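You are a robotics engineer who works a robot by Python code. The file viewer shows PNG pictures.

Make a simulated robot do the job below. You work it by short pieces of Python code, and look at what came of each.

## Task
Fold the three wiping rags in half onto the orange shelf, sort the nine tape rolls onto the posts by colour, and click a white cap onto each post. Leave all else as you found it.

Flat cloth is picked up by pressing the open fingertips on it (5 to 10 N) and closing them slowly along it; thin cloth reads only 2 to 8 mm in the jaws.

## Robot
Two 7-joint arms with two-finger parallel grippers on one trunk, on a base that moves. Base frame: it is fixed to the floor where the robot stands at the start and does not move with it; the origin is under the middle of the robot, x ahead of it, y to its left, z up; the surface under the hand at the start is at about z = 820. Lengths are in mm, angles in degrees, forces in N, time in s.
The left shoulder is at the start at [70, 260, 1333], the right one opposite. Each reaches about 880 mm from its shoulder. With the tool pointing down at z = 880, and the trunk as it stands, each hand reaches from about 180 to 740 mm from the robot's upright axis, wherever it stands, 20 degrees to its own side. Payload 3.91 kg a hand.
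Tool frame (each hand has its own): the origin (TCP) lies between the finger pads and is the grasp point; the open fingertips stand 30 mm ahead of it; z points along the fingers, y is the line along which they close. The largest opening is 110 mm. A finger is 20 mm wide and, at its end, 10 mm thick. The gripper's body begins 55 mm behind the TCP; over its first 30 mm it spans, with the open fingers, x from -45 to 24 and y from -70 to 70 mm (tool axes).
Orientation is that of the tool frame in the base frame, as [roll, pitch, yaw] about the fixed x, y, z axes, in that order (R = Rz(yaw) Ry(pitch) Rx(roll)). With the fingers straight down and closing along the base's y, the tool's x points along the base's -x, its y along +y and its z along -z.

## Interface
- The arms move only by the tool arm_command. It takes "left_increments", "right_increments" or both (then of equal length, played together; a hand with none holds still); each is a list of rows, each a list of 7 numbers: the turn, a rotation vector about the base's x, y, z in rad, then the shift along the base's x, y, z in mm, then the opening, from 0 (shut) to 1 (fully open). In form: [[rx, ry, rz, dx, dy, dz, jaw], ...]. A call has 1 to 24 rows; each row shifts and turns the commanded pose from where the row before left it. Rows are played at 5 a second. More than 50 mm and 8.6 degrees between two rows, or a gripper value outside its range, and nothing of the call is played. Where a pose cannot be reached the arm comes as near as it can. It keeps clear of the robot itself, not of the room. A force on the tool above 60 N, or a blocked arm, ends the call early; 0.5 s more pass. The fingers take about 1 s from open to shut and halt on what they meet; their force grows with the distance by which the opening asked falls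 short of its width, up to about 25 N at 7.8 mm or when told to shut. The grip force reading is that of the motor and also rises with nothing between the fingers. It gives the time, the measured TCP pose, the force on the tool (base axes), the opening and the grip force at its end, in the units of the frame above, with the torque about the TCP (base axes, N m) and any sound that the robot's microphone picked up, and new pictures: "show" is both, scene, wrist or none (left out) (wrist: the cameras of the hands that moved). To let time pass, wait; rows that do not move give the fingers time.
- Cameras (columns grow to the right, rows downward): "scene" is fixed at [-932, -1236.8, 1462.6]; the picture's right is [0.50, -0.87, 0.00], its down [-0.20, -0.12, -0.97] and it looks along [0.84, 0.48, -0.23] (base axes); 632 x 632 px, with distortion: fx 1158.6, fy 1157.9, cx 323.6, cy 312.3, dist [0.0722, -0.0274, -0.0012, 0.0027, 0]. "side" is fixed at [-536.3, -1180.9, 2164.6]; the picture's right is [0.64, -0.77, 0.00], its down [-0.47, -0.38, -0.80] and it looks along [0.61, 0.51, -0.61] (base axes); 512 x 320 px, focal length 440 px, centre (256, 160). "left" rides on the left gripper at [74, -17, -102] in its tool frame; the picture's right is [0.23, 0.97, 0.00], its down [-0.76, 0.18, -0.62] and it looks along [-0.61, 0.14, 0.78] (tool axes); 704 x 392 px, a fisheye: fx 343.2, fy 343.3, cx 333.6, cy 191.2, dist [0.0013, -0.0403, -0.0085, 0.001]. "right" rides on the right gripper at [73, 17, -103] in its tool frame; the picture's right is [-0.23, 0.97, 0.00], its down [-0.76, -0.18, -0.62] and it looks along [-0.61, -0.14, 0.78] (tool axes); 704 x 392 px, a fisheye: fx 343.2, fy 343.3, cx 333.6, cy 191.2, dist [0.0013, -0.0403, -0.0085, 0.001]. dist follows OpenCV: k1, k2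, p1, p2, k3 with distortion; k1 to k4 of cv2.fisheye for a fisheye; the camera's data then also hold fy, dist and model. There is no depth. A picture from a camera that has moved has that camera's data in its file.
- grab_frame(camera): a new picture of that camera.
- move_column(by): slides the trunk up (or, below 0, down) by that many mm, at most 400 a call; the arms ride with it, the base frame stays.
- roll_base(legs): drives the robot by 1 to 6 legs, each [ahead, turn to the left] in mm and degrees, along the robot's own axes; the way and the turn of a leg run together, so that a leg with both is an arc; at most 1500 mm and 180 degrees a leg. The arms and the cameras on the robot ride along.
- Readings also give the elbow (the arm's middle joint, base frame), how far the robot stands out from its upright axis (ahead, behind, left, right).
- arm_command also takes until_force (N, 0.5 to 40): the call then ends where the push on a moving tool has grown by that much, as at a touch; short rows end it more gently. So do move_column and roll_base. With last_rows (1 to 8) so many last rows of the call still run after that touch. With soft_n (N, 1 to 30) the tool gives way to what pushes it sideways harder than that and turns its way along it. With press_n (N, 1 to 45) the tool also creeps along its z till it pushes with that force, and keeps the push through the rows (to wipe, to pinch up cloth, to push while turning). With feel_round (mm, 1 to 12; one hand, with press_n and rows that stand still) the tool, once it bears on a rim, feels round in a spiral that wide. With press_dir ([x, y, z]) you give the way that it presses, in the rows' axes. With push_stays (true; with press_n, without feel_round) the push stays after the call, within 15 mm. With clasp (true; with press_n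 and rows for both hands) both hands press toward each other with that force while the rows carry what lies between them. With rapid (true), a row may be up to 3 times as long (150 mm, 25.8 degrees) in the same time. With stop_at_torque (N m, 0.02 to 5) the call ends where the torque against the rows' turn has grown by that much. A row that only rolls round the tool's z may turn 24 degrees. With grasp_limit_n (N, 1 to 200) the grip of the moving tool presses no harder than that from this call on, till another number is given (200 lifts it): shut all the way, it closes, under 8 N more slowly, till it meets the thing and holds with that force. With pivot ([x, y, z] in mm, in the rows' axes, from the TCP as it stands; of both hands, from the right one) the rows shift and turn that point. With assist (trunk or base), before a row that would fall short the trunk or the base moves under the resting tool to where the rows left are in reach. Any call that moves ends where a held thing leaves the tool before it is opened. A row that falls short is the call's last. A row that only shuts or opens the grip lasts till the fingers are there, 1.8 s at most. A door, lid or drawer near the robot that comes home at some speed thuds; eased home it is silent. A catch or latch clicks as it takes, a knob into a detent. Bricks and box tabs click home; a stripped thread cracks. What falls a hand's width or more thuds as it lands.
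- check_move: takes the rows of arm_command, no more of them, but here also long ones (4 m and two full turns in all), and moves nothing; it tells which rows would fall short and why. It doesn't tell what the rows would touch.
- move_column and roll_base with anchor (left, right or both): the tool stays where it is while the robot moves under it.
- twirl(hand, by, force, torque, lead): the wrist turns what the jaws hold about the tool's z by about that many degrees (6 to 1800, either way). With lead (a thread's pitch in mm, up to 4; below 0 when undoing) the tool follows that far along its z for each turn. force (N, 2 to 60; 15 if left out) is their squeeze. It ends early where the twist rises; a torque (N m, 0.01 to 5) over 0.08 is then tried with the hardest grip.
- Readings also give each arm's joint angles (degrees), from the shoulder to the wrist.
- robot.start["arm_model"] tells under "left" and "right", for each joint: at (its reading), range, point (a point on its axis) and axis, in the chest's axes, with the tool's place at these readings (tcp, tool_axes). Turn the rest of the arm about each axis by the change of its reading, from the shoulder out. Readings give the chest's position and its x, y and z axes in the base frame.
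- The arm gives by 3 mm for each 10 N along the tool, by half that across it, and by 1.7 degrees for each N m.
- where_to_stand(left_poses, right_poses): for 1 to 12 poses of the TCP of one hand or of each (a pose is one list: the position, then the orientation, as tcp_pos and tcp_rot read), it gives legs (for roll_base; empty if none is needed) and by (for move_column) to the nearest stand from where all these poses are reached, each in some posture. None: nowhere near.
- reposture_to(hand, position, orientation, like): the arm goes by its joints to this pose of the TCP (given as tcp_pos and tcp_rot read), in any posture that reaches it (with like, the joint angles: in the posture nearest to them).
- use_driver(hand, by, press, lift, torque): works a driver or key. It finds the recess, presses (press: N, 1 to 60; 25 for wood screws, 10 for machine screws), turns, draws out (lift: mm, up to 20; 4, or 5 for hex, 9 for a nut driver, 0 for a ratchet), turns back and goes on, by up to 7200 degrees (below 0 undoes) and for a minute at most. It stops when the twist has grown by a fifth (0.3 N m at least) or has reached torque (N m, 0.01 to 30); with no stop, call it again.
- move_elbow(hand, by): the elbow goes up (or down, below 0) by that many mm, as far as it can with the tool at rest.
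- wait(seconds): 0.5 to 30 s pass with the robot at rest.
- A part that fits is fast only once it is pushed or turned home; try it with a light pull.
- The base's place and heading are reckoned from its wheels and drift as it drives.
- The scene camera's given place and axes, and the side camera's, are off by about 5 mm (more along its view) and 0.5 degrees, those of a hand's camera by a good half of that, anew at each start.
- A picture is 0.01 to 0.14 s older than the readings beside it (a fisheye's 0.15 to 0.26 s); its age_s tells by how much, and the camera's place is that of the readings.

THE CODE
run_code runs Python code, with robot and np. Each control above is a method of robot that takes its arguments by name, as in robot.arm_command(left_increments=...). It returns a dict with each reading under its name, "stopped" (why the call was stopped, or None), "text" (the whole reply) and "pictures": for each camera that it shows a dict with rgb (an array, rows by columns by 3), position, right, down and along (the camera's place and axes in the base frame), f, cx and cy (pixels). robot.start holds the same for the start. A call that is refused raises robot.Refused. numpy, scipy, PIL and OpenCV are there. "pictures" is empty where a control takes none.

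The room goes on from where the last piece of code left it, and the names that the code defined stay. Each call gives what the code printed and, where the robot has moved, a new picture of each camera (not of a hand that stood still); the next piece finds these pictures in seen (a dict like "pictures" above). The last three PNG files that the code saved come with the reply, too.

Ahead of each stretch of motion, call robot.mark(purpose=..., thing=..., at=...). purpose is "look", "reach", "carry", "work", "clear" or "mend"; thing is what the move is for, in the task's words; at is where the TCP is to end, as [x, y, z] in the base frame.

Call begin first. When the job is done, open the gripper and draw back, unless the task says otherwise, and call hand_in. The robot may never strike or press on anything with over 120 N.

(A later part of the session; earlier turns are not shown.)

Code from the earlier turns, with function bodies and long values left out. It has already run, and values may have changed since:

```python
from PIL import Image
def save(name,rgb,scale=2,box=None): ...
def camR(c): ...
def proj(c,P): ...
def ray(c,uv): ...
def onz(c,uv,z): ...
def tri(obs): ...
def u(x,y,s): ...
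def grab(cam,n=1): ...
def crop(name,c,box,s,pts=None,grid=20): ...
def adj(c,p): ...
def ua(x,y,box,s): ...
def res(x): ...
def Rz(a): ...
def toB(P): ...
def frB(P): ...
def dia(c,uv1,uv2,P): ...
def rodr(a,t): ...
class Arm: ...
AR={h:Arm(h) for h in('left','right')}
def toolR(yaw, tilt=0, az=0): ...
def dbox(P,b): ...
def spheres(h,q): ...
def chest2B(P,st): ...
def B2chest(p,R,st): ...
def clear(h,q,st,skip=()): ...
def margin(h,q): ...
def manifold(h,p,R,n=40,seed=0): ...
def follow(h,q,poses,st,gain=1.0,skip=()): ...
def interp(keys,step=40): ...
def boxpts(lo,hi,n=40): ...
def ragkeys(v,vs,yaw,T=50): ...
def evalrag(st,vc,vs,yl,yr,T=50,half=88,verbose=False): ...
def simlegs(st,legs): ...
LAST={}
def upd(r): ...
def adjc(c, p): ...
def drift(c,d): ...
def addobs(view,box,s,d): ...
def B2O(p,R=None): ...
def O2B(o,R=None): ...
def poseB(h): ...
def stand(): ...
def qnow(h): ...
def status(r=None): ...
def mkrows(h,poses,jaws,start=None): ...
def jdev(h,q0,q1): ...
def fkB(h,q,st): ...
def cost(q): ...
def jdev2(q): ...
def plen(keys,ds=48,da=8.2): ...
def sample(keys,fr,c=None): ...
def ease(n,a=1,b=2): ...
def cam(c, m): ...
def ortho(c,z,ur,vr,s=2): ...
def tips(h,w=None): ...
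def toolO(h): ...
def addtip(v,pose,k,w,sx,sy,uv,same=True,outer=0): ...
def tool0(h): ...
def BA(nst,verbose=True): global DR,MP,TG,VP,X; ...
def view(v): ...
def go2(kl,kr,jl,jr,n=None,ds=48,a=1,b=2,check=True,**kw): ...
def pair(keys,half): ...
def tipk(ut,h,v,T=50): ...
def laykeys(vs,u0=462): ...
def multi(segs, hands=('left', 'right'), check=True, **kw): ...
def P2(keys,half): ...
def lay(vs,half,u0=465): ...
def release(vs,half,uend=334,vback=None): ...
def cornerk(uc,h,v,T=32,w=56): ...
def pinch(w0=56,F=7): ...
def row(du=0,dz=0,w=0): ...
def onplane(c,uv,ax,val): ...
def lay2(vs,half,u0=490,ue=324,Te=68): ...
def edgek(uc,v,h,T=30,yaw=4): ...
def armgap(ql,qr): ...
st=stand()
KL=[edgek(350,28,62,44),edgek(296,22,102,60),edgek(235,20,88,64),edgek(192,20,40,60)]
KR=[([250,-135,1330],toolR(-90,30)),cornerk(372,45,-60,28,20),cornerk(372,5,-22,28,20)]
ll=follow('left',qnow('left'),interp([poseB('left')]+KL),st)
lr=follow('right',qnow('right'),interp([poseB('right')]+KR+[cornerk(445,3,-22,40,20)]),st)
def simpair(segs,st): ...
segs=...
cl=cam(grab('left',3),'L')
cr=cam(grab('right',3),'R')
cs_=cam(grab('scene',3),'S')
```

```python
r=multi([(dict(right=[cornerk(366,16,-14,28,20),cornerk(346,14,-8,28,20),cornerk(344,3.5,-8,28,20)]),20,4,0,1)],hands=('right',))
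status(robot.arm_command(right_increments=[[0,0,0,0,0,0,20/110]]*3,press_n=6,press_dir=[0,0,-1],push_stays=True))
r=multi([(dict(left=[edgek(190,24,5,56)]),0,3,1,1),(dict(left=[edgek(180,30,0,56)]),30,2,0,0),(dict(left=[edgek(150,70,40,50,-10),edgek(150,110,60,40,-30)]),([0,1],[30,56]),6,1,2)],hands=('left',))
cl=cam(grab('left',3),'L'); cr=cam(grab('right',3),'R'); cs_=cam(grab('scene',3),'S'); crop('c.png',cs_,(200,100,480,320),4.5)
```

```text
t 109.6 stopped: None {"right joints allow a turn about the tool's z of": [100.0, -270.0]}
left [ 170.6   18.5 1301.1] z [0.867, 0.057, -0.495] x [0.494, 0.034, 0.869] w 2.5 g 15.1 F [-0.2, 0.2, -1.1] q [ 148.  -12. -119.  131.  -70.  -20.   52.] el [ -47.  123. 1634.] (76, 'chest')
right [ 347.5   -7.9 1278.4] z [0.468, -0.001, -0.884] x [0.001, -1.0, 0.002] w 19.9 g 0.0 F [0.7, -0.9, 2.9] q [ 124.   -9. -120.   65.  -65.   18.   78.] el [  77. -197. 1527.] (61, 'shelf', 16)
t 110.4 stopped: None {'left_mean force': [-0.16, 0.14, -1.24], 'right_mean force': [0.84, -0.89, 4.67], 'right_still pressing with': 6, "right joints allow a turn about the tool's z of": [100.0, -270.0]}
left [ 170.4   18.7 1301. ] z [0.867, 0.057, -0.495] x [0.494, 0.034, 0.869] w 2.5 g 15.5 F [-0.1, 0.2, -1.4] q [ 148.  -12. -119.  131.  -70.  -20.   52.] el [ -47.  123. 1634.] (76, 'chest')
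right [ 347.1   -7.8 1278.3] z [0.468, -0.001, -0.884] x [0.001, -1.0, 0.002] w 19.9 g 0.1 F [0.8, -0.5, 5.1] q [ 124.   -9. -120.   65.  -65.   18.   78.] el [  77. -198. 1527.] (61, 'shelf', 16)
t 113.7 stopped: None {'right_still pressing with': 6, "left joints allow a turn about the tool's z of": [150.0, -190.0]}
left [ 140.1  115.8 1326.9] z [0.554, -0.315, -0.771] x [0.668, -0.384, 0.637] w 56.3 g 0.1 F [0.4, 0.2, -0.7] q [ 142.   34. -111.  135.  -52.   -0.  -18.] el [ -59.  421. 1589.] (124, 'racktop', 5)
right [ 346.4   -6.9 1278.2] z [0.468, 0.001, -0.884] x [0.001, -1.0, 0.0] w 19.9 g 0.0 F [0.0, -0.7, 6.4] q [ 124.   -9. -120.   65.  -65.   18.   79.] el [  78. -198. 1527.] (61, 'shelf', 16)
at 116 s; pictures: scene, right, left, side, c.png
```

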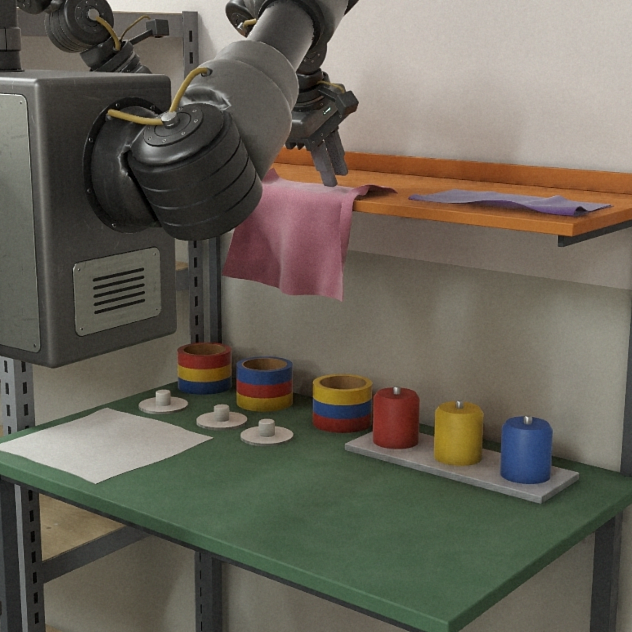

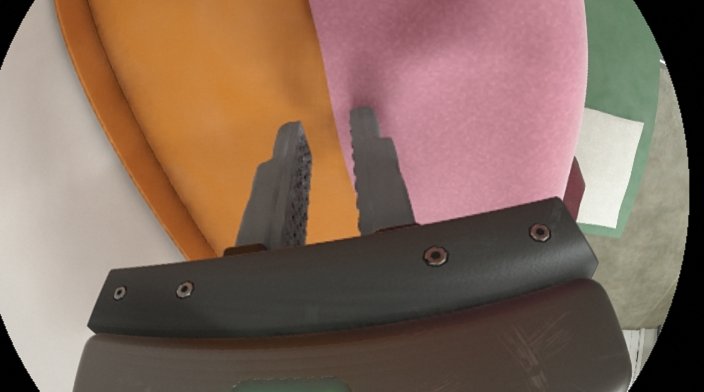

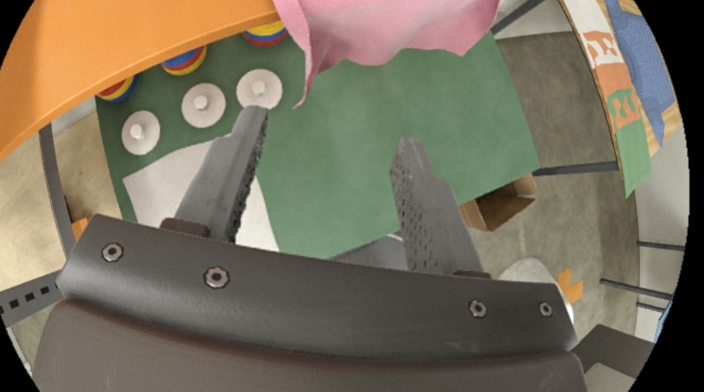

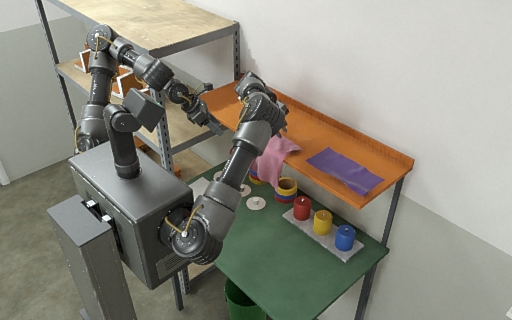

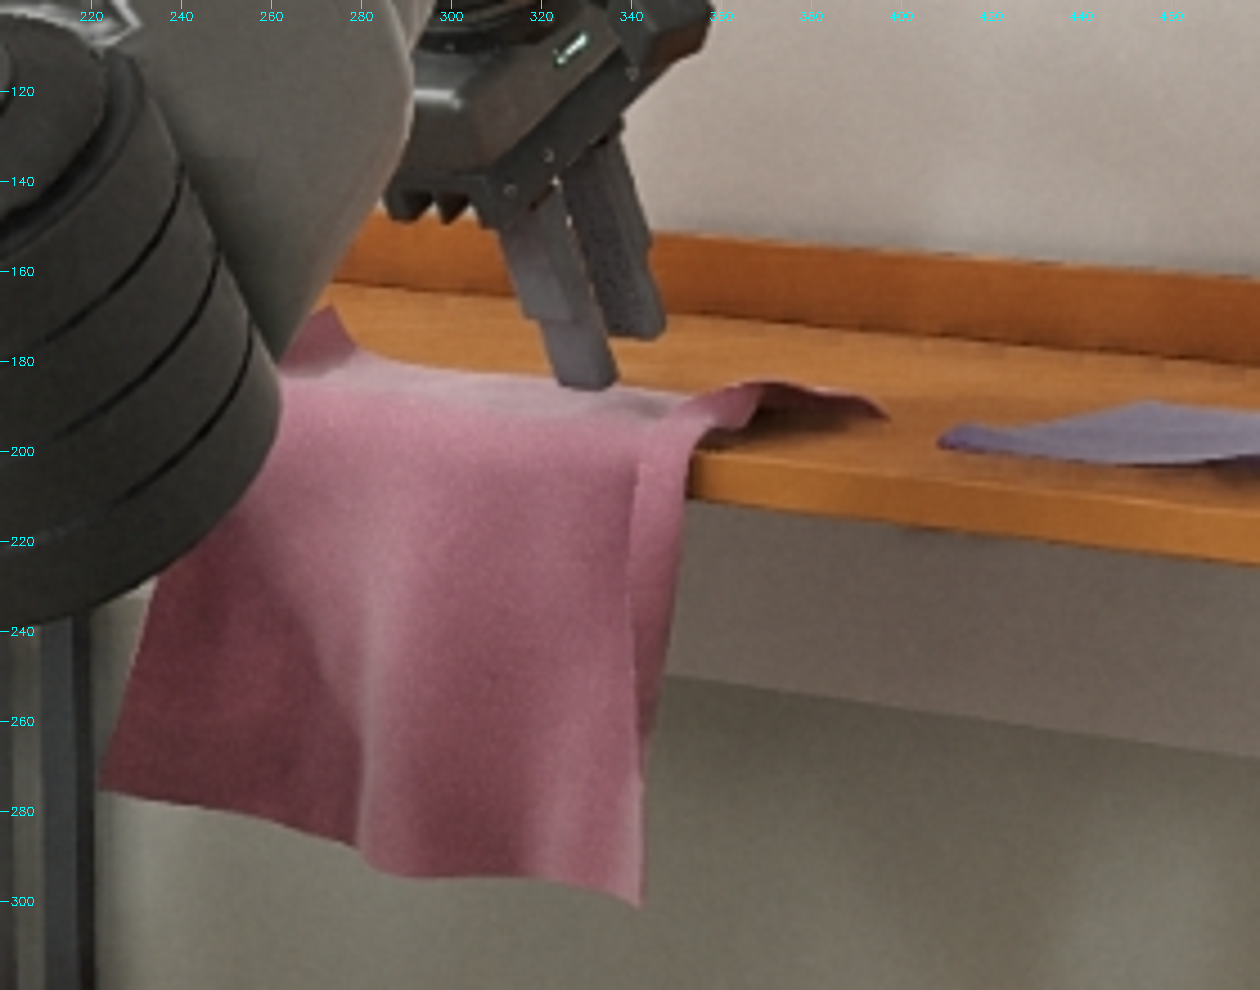

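```python
def rowsB(h,keys,jaw,n,a=1,b=1):
    k=[poseB(h)]+[(np.array(p,float),R) for p,R in keys]; return mkrows(h,sample(k,ease(n,a,b)),[jaw]*n)
p0,R0_=poseB('right'); c0=p0+R0_@[0,20,30]; print(c0)
rows=rowsB('right',[cornerk(c0[0]+75,c0[2]-1237.5,-14,36,20)],20,9)
print(robot.check_move(right_increments=rows)['text'])
status(robot.arm_command(right_increments=rows,press_n=5,press_dir=[0,0,-1],push_stays=True))
cs_=cam(grab('scene',3),'S'); crop('c.png',cs_,(200,100,480,320),4.5); cd=cam(grab('side',3),'D'); crop('a.png',cd,(230,110,330,190),10)
```

```text
[ 342.8   -6.9 1242.3]
every row is in reach
t 118.1 stopped: None {'right_still pressing with': 5, "right joints allow a turn about the tool's z of": [130.0, -260.0]}
left [ 140.4  115.9 1327. ] z [0.555, -0.313, -0.771] x [0.668, -0.384, 0.637] w 56.3 g 0.1 F [-0.1, 0.2, -0.3] q [ 142.   34. -111.  135.  -53.   -0.  -18.] el [ -59.  421. 1589.] (124, 'racktop', 5)
right [ 415.5  -14.3 1278.7] z [0.585, 0.002, -0.811] x [0.001, -1.0, -0.002] w 19.9 g 0.1 F [-1.2, -0.5, 4.5] q [ 119.  -12. -125.   52.  -60.   14.   72.] el [  88. -181. 1498.] (50, 'shelf', 16)
at 121 s; pictures: scene, right, side, c.png, a.png
```

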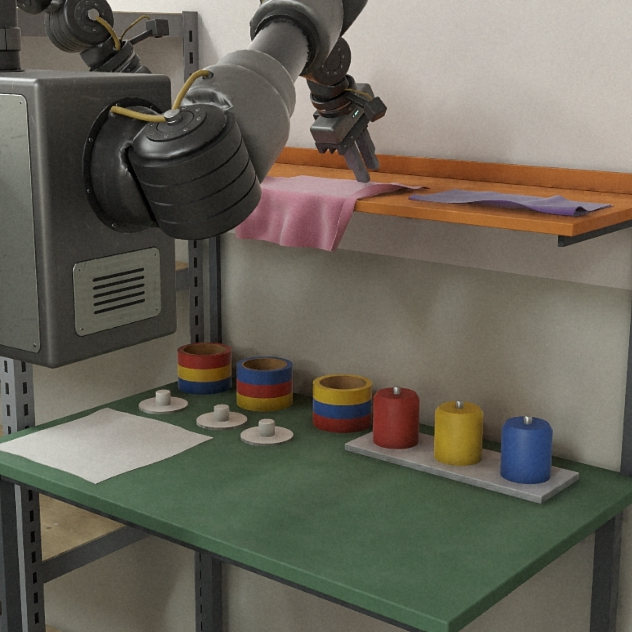

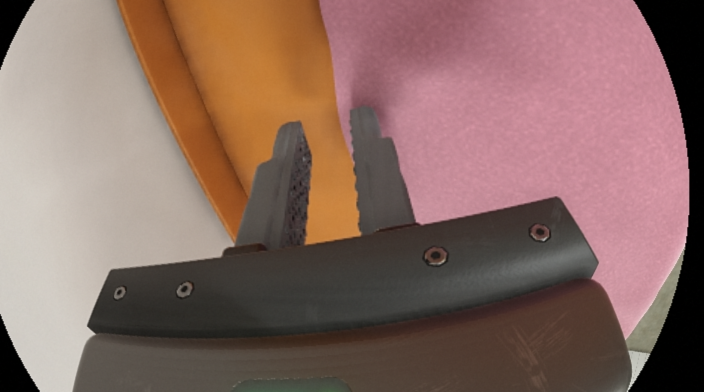

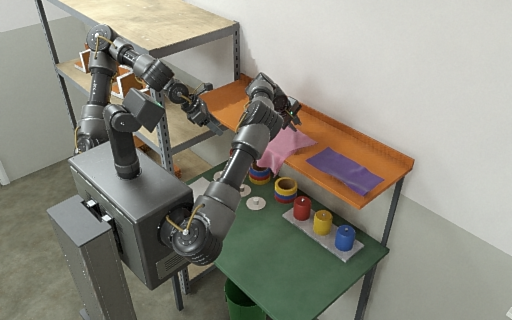

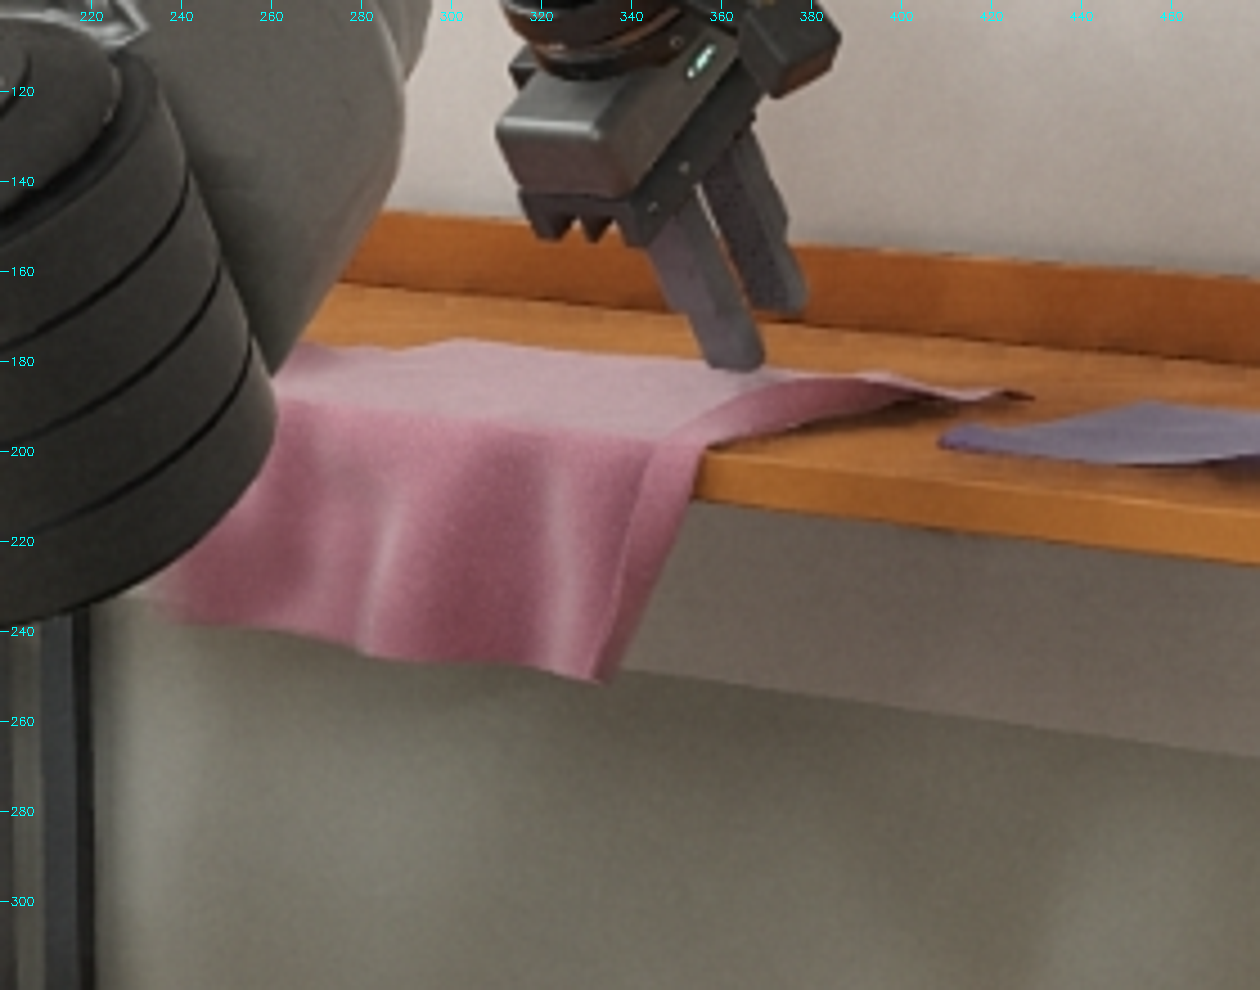

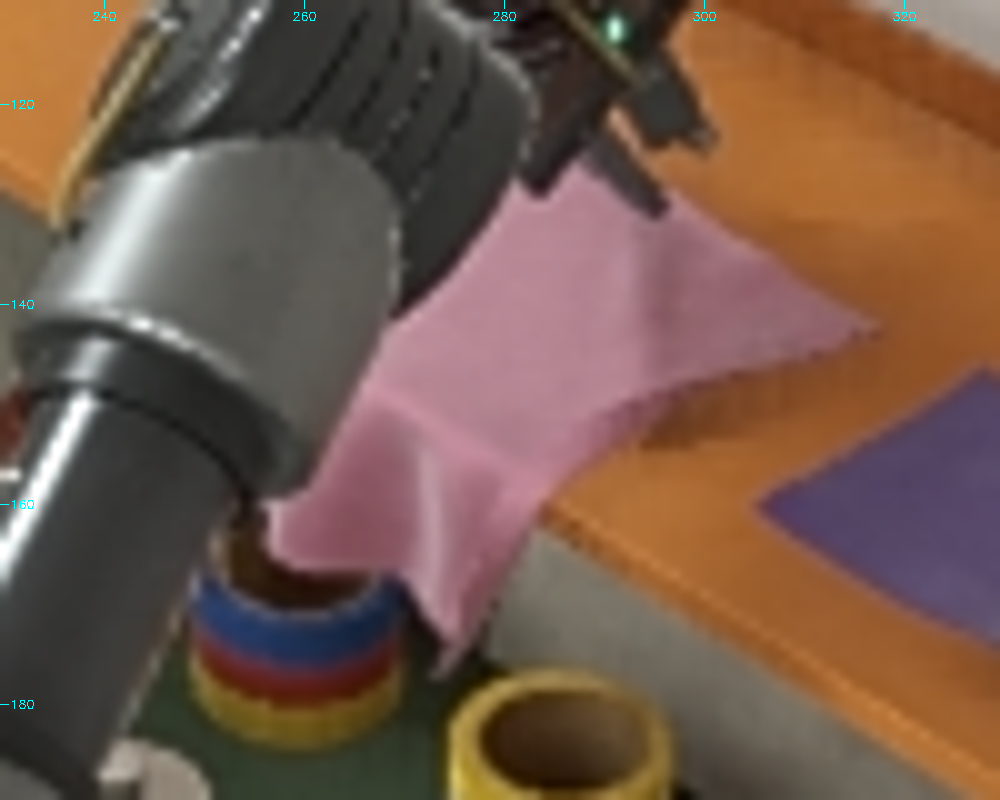

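```python
p0,R0_=poseB('right'); c0=p0+R0_@[0,20,30]; print(c0)
rows=rowsB('right',[cornerk(c0[0]+45,c0[2]-1237.5,-16,44,20)],20,6)
print(robot.check_move(right_increments=rows)['text'])
status(robot.arm_command(right_increments=rows,press_n=5,press_dir=[0,0,-1]))
st=stand()
segs=[(dict(right=[cornerk(c0[0]+42,30,-20,43,20),([370,-75,1335],toolR(-90,28)),([325,-100,1335],toolR(-90,15))],left=[([220,105,1345],toolR(-60,30,-15)),([325,90,1335],toolR(-90,15))]),dict(left=56,right=([0,0.3,1],[20,20,56])),13,2,2)]
print(simpair(segs,st)); r=multi(segs)
cl=cam(grab('left',3),'L'); cr=cam(grab('right',3),'R'); cs_=cam(grab('scene',3),'S'); crop('c.png',cs_,(200,130,480,260),4.5)
Image.fromarray(np.hstack([ortho(c,1239,(200,520),(-180,140),2) for c in (cl,cr)])).save('b.png')
```

```text
[ 416.8  -14.2 1242.7]
every row is in reach
t 122.4 stopped: None {"right joints allow a turn about the tool's z of": [280.0, -250.0]}
left [ 140.3  115.6 1327. ] z [0.555, -0.313, -0.771] x [0.668, -0.384, 0.637] w 56.3 g 0.0 F [0.0, 0.0, -0.7] q [ 142.   34. -111.  135.  -53.   -0.  -18.] el [ -59.  421. 1589.] (124, 'racktop', 5)
right [ 455.3  -15.7 1278.2] z [0.693, -0.003, -0.721] x [-0.0, -1.0, 0.003] w 19.9 g 0.0 F [-1.1, -0.5, 4.2] q [ 116.  -13. -128.   46.  -55.    8.   70.] el [  94. -173. 1477.] (36, 'shelf', 16)
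([104, 94, 83, 74, 67, 63, 64, 61, 57, 54, 49, 37, 31], True, (43, 'shelf', 16))
t 127.0 stopped: None {"left joints allow a turn about the tool's z of": [70.0, -300.0], "right joints allow a turn about the tool's z of": [110.0, -260.0]}
left [ 325.4   90.6 1336.2] z [0.259, -0.003, -0.966] x [0.001, -1.0, 0.003] w 56.3 g 0.0 F [0.0, -0.2, -0.4] q [ 133.    0. -130.   67.  -62.   41. -115.] el [  33.  214. 1578.] (110, 'chest')
right [ 326.4 -100.4 1332.3] z [0.262, 0.0, -0.965] x [0.001, -1.0, 0.0] w 56.3 g 0.1 F [0.3, -0.4, 0.1] q [ 130.    0. -121.   65.  -73.   35.   66.] el [  66. -258. 1564.] (109, 'chest')
at 127 s; pictures: scene, right, left, side, c.png, b.png
```

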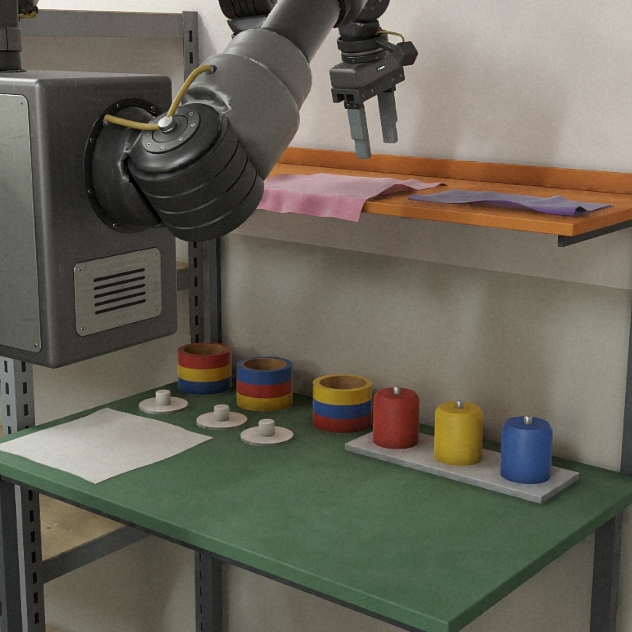

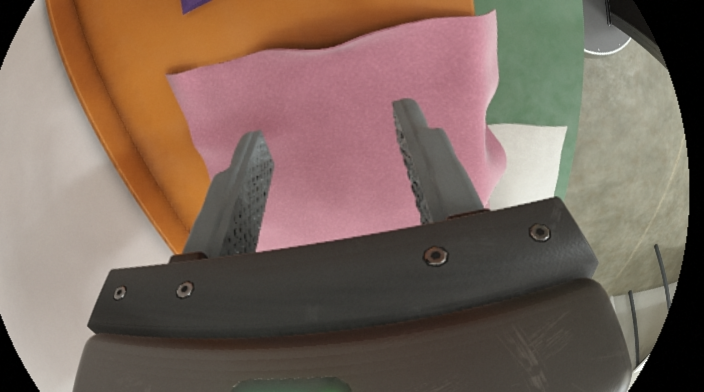

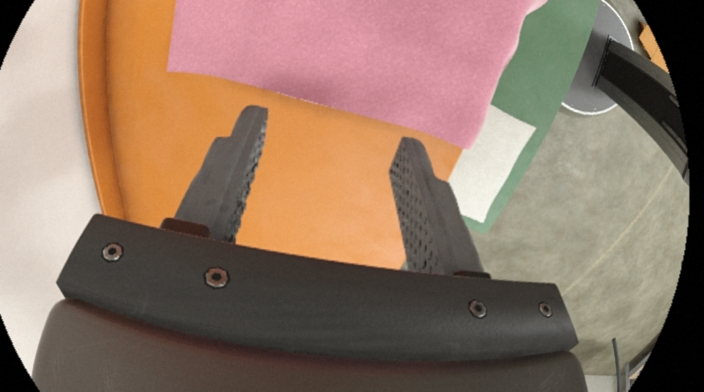

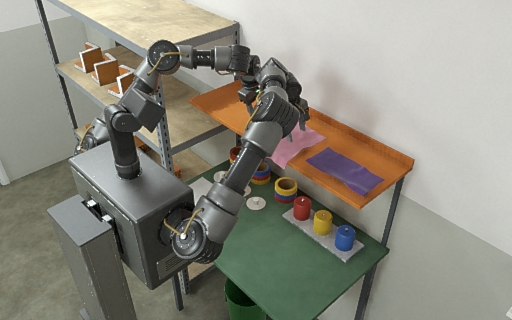

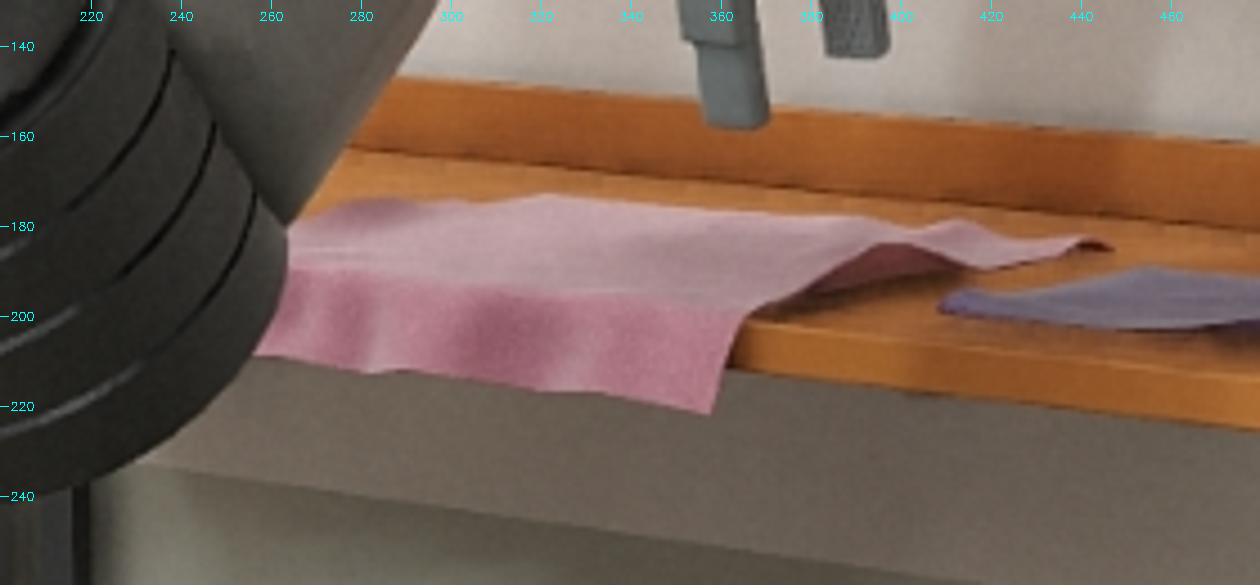

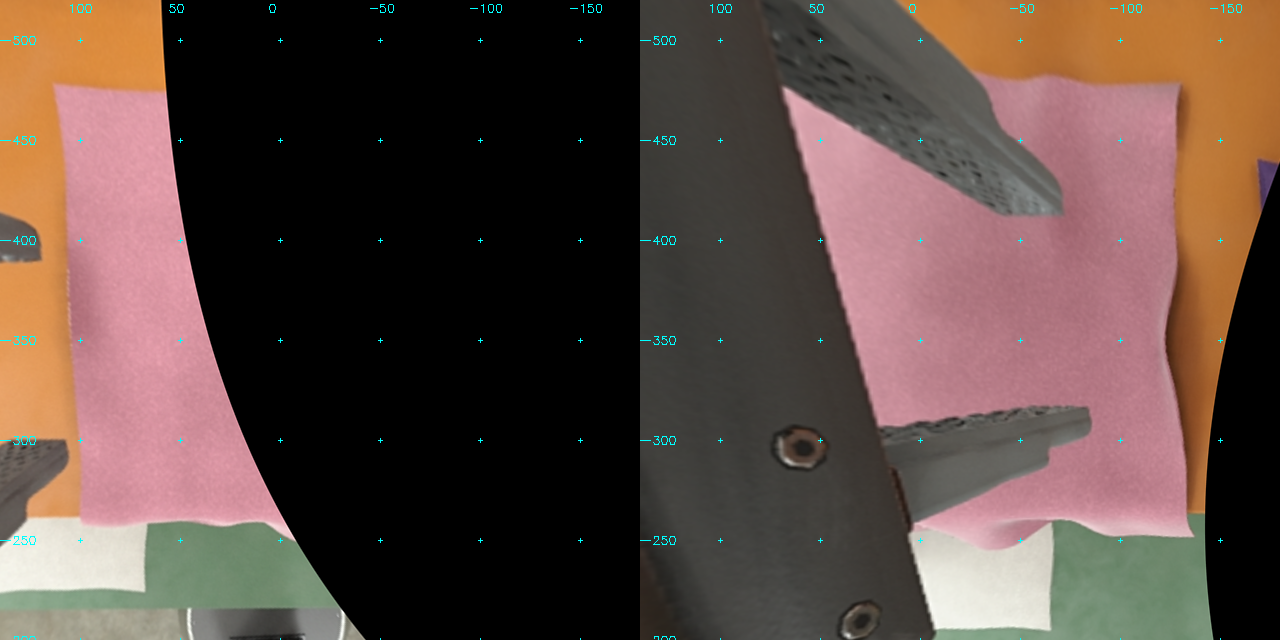

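```python
print(onz(cl,[(166,71)],1239),onz(cr,[(165,75)],1240),onplane(cs_,[(357.5,221.5),(300,213)],0,258))
T0=toolR(-89.5)
kl=[([352,76,1300],T0),([352,76,1269],T0)]; kr=[([353,-100,1300],T0),([353,-100,1269],T0)]
print(robot.check_move(left_increments=mkrows('left',kl,[56]*2),right_increments=mkrows('right',kr,[56]*2))['text'])
kl2,kr2=pair([([352,-12,1320],12),([375,-18,1375],35),tipk(470,122,-24),tipk(336,14,-24,60)],88)
print(robot.check_move(left_increments=mkrows('left',kl+kl2,[56]*6),right_increments=mkrows('right',kr+kr2,[56]*6))['text'])
```

```text
[[ 478.6  113.6 1239. ]] [[ 477.7 -129.8 1240. ]] [[ 258.  -126.1 1210.6]
 [ 258.   -23.9 1212.3]]
left hand would fall short: row 1, 2 (row 1: joint 3 at its end (1 is at the shoulder); short by 16.0 mm and 5.0 degrees; the last pose is in reach with the trunk moved by 50.0 mm; with assist the robot looks for a place from which the rows are in reach)
right hand would fall short: row 1, 2 (row 1: joint 3 at its end (1 is at the shoulder); short by 9.0 mm and 3.0 degrees; the last pose is in reach with the trunk moved by 50.0 mm; with assist the robot looks for a place from which the rows are in reach)
left hand would fall short: row 1, 2 (row 1: joint 3 at its end (1 is at the shoulder); short by 16.0 mm and 5.0 degrees; another posture of the arm reaches the last pose; with assist the robot looks for a place from which the rows are in reach)
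right hand would fall short: row 1, 2 (row 1: joint 3 at its end (1 is at the shoulder); short by 9.0 mm and 3.0 degrees; another posture of the arm reaches the last pose; with assist the robot looks for a place from which the rows are in reach)
at 127 s; pictures: scene, side
```

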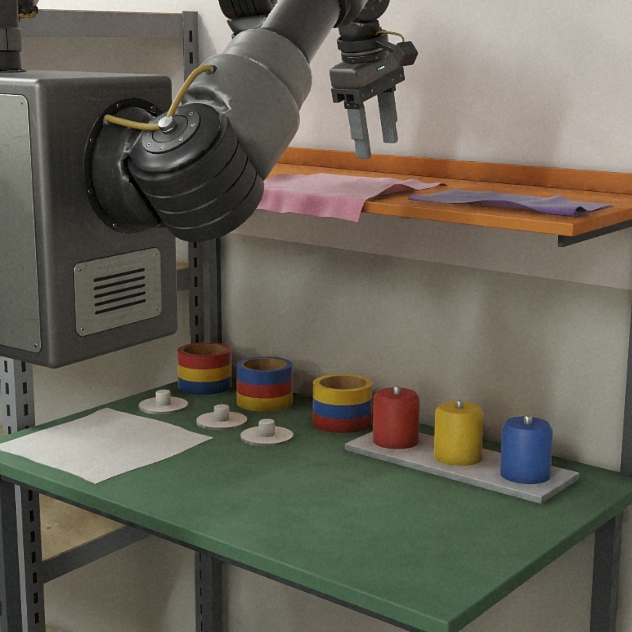

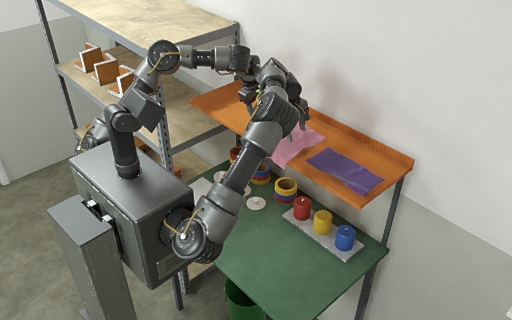

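```python
robot.mark(purpose='mend',thing='pink rag',at=B2O([353,-100,1269]).tolist())
status(robot.move_column(by=70,anchor='both'))
kl=[([352.5,76,1300],T0),([352.5,76,1272],T0)]; kr=[([353,-100,1300],T0),([353,-100,1272],T0)]
t=robot.check_move(left_increments=mkrows('left',kl+kl2,[56]*6),right_increments=mkrows('right',kr+kr2,[56]*6))['text']; print(t)
def gather(w0=56,F=8):
    rows=[[0,0,0,0,0,0,w0/110]]*4+[[0,0,0,0,0,0,w/110] for w in (50,44,38,32,26,20,14,9)]
    r=robot.arm_command(left_increments=rows,right_increments=rows,press_n=F); status(r); return r
if t=='every row is in reach':
    go2(kl,kr,56,56,n=6); r=gather()
    cl=cam(grab('left',3),'L'); cr=cam(grab('right',3),'R'); cs_=cam(grab('scene',3),'S'); crop('c.png',cs_,(200,130,480,260),4.5)
    Image.fromarray(np.hstack([ortho(c,1239,(200,520),(-180,140),2) for c in (cl,cr)])).save('b.png')
```

```text
t 128.7 stopped: None {}
left [ 324.7   90.6 1335.3] z [0.259, -0.005, -0.966] x [0.001, -1.0, 0.005] w 56.3 g 0.0 F [0.1, -0.4, -0.4] q [ 127.    4. -128.   75.  -59.   31. -110.] el [  54.  235. 1619.] (119, 'chest')
right [ 326.5 -100.7 1331.4] z [0.262, 0.002, -0.965] x [0.001, -1.0, -0.002] w 56.3 g 0.0 F [0.1, 0.0, 0.4] q [ 124.    3. -119.   73.  -69.   25.   72.] el [  90. -278. 1602.] (119, 'chest')
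left hand would fall short: row 1 (row 1: the arm can't take that pose from this posture; short by 7.0 mm and 2.0 degrees; another posture of the arm reaches the last pose; with assist the robot looks for a place from which the rows are in reach)
at 129 s; pictures: scene, side
```

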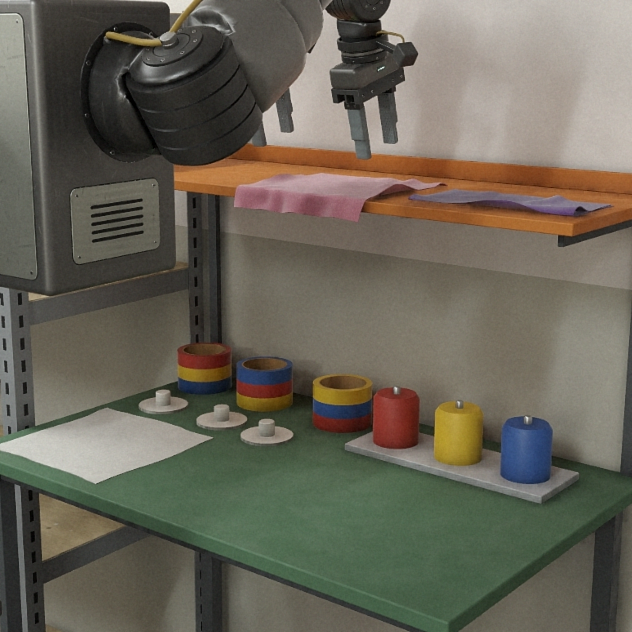

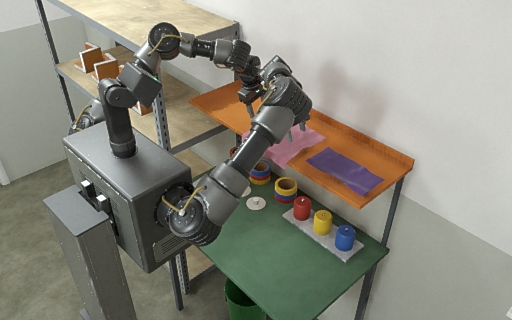

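```python
for vl in (76,79):
    kl=[([348,vl+2,1292],toolR(-89.5,4)),([352.5,vl,1278],T0),([352.5,vl,1272],T0)]; kr=[([349,-100,1292],toolR(-89.5,4)),([353,-100,1278],T0),([353,-100,1272],T0)]
    RL=rowsB('left',kl,56,7,1,2); RR=rowsB('right',kr,56,7,1,2)
    print(vl,robot.check_move(left_increments=RL,right_increments=RR)['text'])
lg=follow('left',qnow('left'),interp([poseB('left')]+kl,10),stand()); print(lg[-1])
```

```text
76 every row is in reach
79 every row is in reach
(array([ 114.4,  -11.4, -145.2,   43.2,  -61.2,   58.9, -124.1]), True, (87, 'shelf', 14))
at 129 s; pictures: scene, side
```

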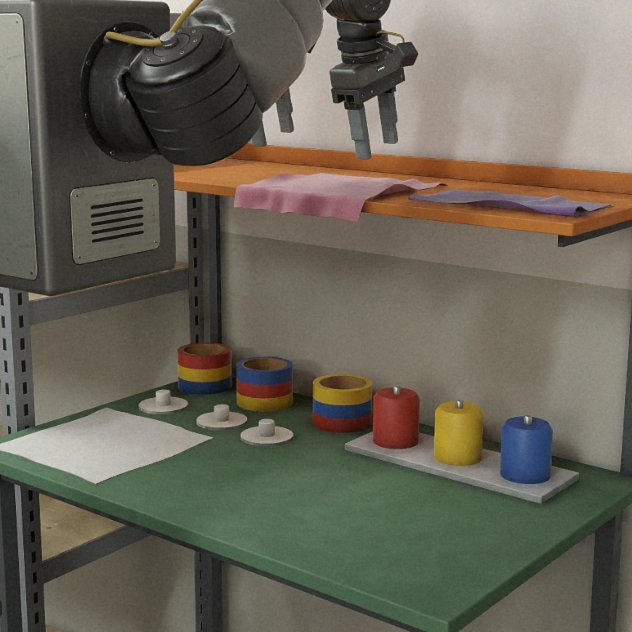

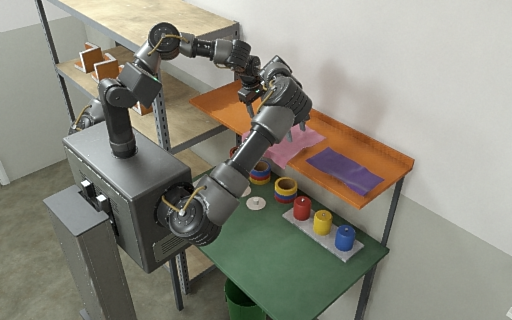

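```python
status(robot.arm_command(left_increments=RL,right_increments=RR))
if all(abs(poseB(h)[1][0,2])<0.012 for h in AR):
    r=gather()
cl=cam(grab('left',3),'L'); cr=cam(grab('right',3),'R'); cs_=cam(grab('scene',3),'S'); crop('c.png',cs_,(200,130,480,260),4.5)
Image.fromarray(np.hstack([ortho(c,1239,(200,520),(-180,140),2) for c in (cl,cr)])).save('b.png')
```

```text
t 130.5 stopped: None {"left joints allow a turn about the tool's z of": [50.0, -10.0], "right joints allow a turn about the tool's z of": [10.0, -240.0]}
left [ 352.7   78.2 1272.8] z [-0.002, -0.0, -1.0] x [0.007, -1.0, 0.0] w 56.3 g 0.1 F [0.1, -0.3, -0.2] q [ 114.  -12. -146.   42.  -62.   59. -125.] el [  91.  143. 1532.] (88, 'shelf', 14)
right [ 352.9  -99.9 1272.9] z [0.0, -0.002, -1.0] x [0.003, -1.0, 0.002] w 56.3 g 0.0 F [0.0, 0.0, 0.4] q [ 113.  -11. -139.   42.  -70.   54.   54.] el [ 108. -193. 1530.] (88, 'shelf', 14)
t 135.2 stopped: stopped in row 12 (right hand): the held thing left the tool; the commanded pose is now the measured one {'left_mean force': [-0.07, -0.34, 7.41], 'right_mean force': [0.36, 0.11, 7.5], "left joints allow a turn about the tool's z of": [50.0, -10.0], "right joints allow a turn about the tool's z of": [20.0, -240.0], 'stopped in row 12 (right hand)': 'the held thing left the tool; the commanded pose is now the measured one'}
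left [ 352.3   79.1 1270.5] z [-0.002, -0.0, -1.0] x [0.01, -1.0, 0.0] w 7.6 g 0.2 F [-0.6, -0.4, 2.9] q [ 114.  -11. -145.   43.  -62.   59. -124.] el [  91.  145. 1532.] (86, 'shelf', 14)
right [ 353.   -99.8 1272.3] z [-0.003, -0.0, -1.0] x [0.005, -1.0, 0.0] w 8.1 g 1.0 F [-0.8, -0.2, 2.8] q [ 113.  -11. -139.   41.  -70.   55.   54.] el [ 108. -192. 1529.] (87, 'shelf', 14)
at 135 s; pictures: scene, right, left, side, c.png, b.png
```

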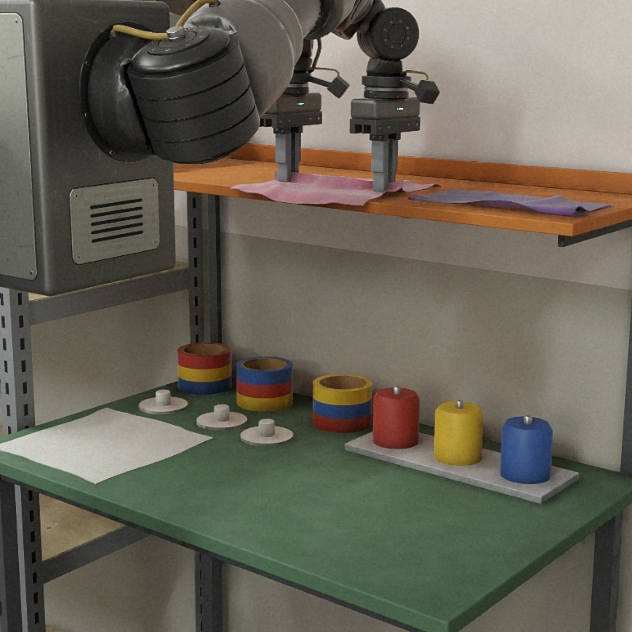

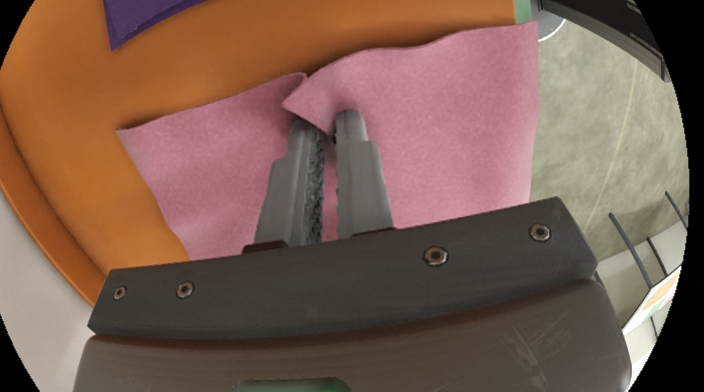

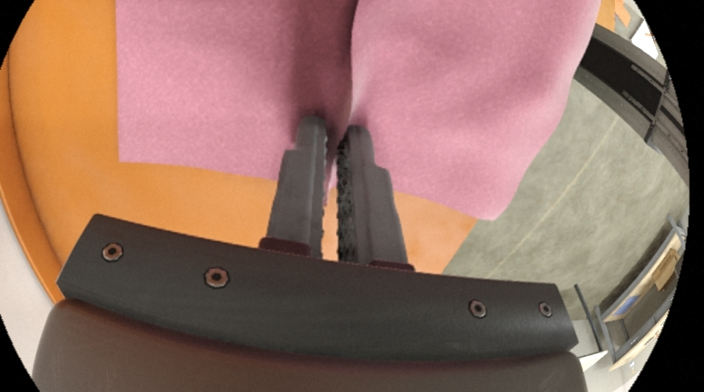

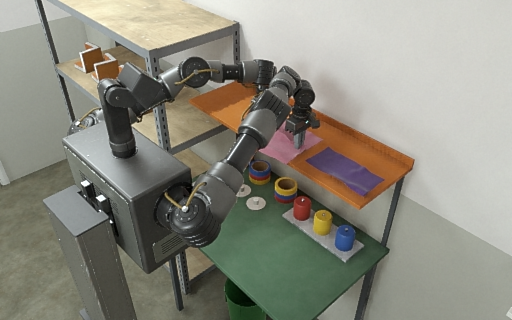

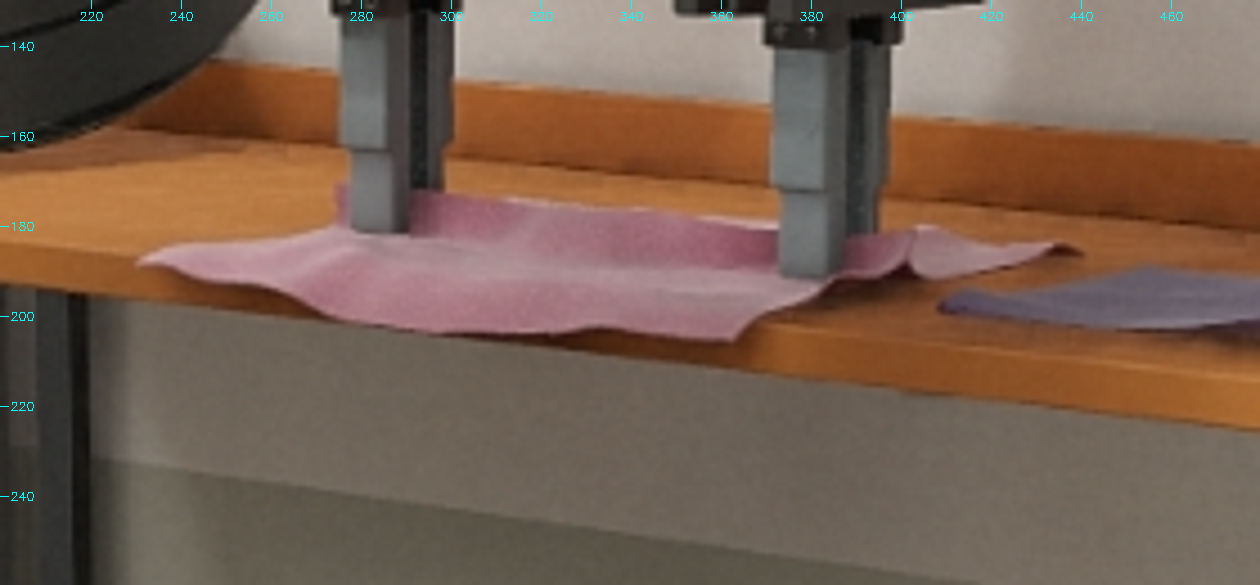

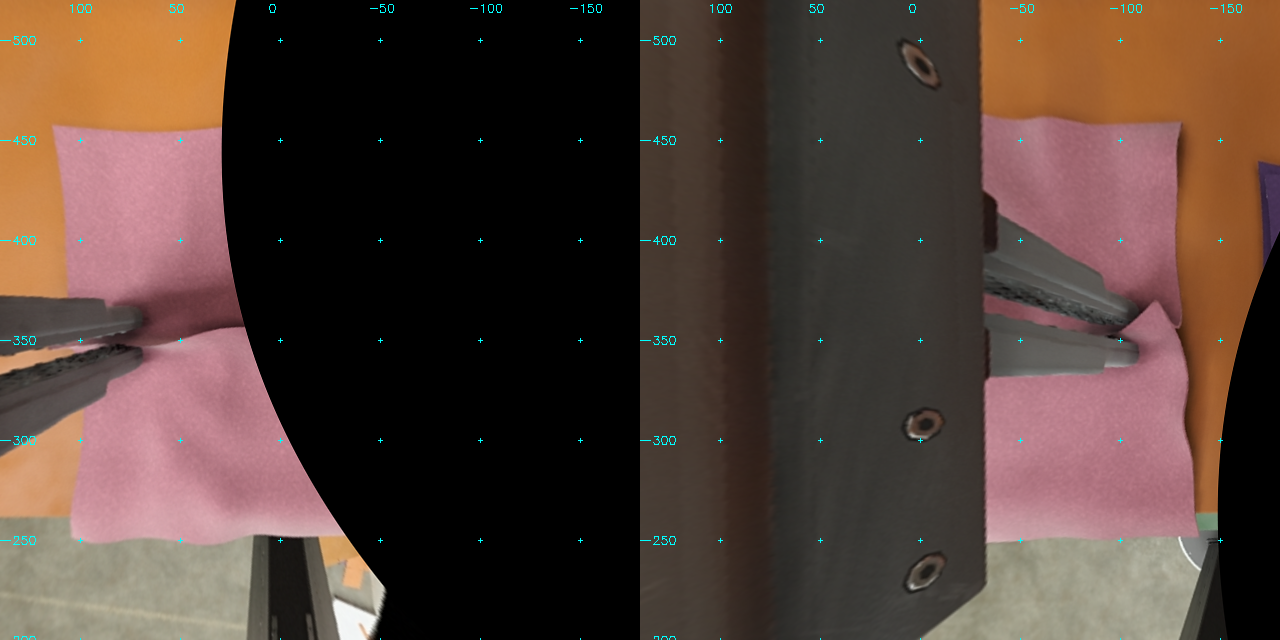

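```python
rows=[[0,0,0,0,0,1.5,0],[0,0,0,0,0,0,0],[0,0,0,0,0,0,0]]
status(robot.arm_command(left_increments=rows,right_increments=rows))
if min(LAST['left_grip_force'],LAST['right_grip_force'])>10:
    half=89; vs=-22
    r=multi([(P2([([350,-10.5,1292],5),([355,-13,1335],20),([385,-18,1385],42),tipk(455,130,vs)],half),0,12,3,3)])
cl=cam(grab('left',3),'L'); cr=cam(grab('right',3),'R'); cs_=cam(grab('scene',3),'S'); crop('c.png',cs_,(260,40,500,230),5)
```

```text
t 136.7 stopped: None {'left_mean force': [-0.2, -0.02, 0.72], 'right_mean force': [-0.17, 0.03, 1.62], "left joints allow a turn about the tool's z of": [50.0, -10.0], "right joints allow a turn about the tool's z of": [20.0, -240.0]}
left [ 352.5   78.5 1270.8] z [0.0, 0.0, -1.0] x [0.01, -1.0, 0.0] w 2.5 g 18.7 F [0.0, -0.2, 0.3] q [ 114.  -12. -145.   43.  -62.   59. -124.] el [  91.  145. 1532.] (86, 'shelf', 14)
right [ 353.2 -100.3 1272.6] z [-0.003, -0.0, -1.0] x [0.005, -1.0, 0.0] w 2.5 g 15.2 F [-0.1, 0.5, 2.3] q [ 113.  -11. -139.   42.  -70.   54.   54.] el [ 108. -193. 1529.] (88, 'shelf', 14)
t 139.8 stopped: None {"left joints allow a turn about the tool's z of": [70.0, -320.0], "right joints allow a turn about the tool's z of": [120.0, -260.0]}
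left [ 432.5   67.1 1386.1] z [0.765, 0.003, -0.644] x [0.003, -1.0, -0.002] w 2.5 g 18.6 F [-0.5, -0.3, -1.1] q [ 124.    3. -126.   72.  -49.   -4. -109.] el [  65.  228. 1604.] (118, 'chest')
right [ 433.1 -110.9 1385.7] z [0.764, -0.001, -0.645] x [-0.002, -1.0, -0.002] w 2.2 g 24.9 F [0.0, -0.4, 0.1] q [ 123.    6. -121.   75.  -57.   -9.   73.] el [  92. -296. 1599.] (122, 'wall', 14)
at 142 s; pictures: scene, right, left, side, c.png
```

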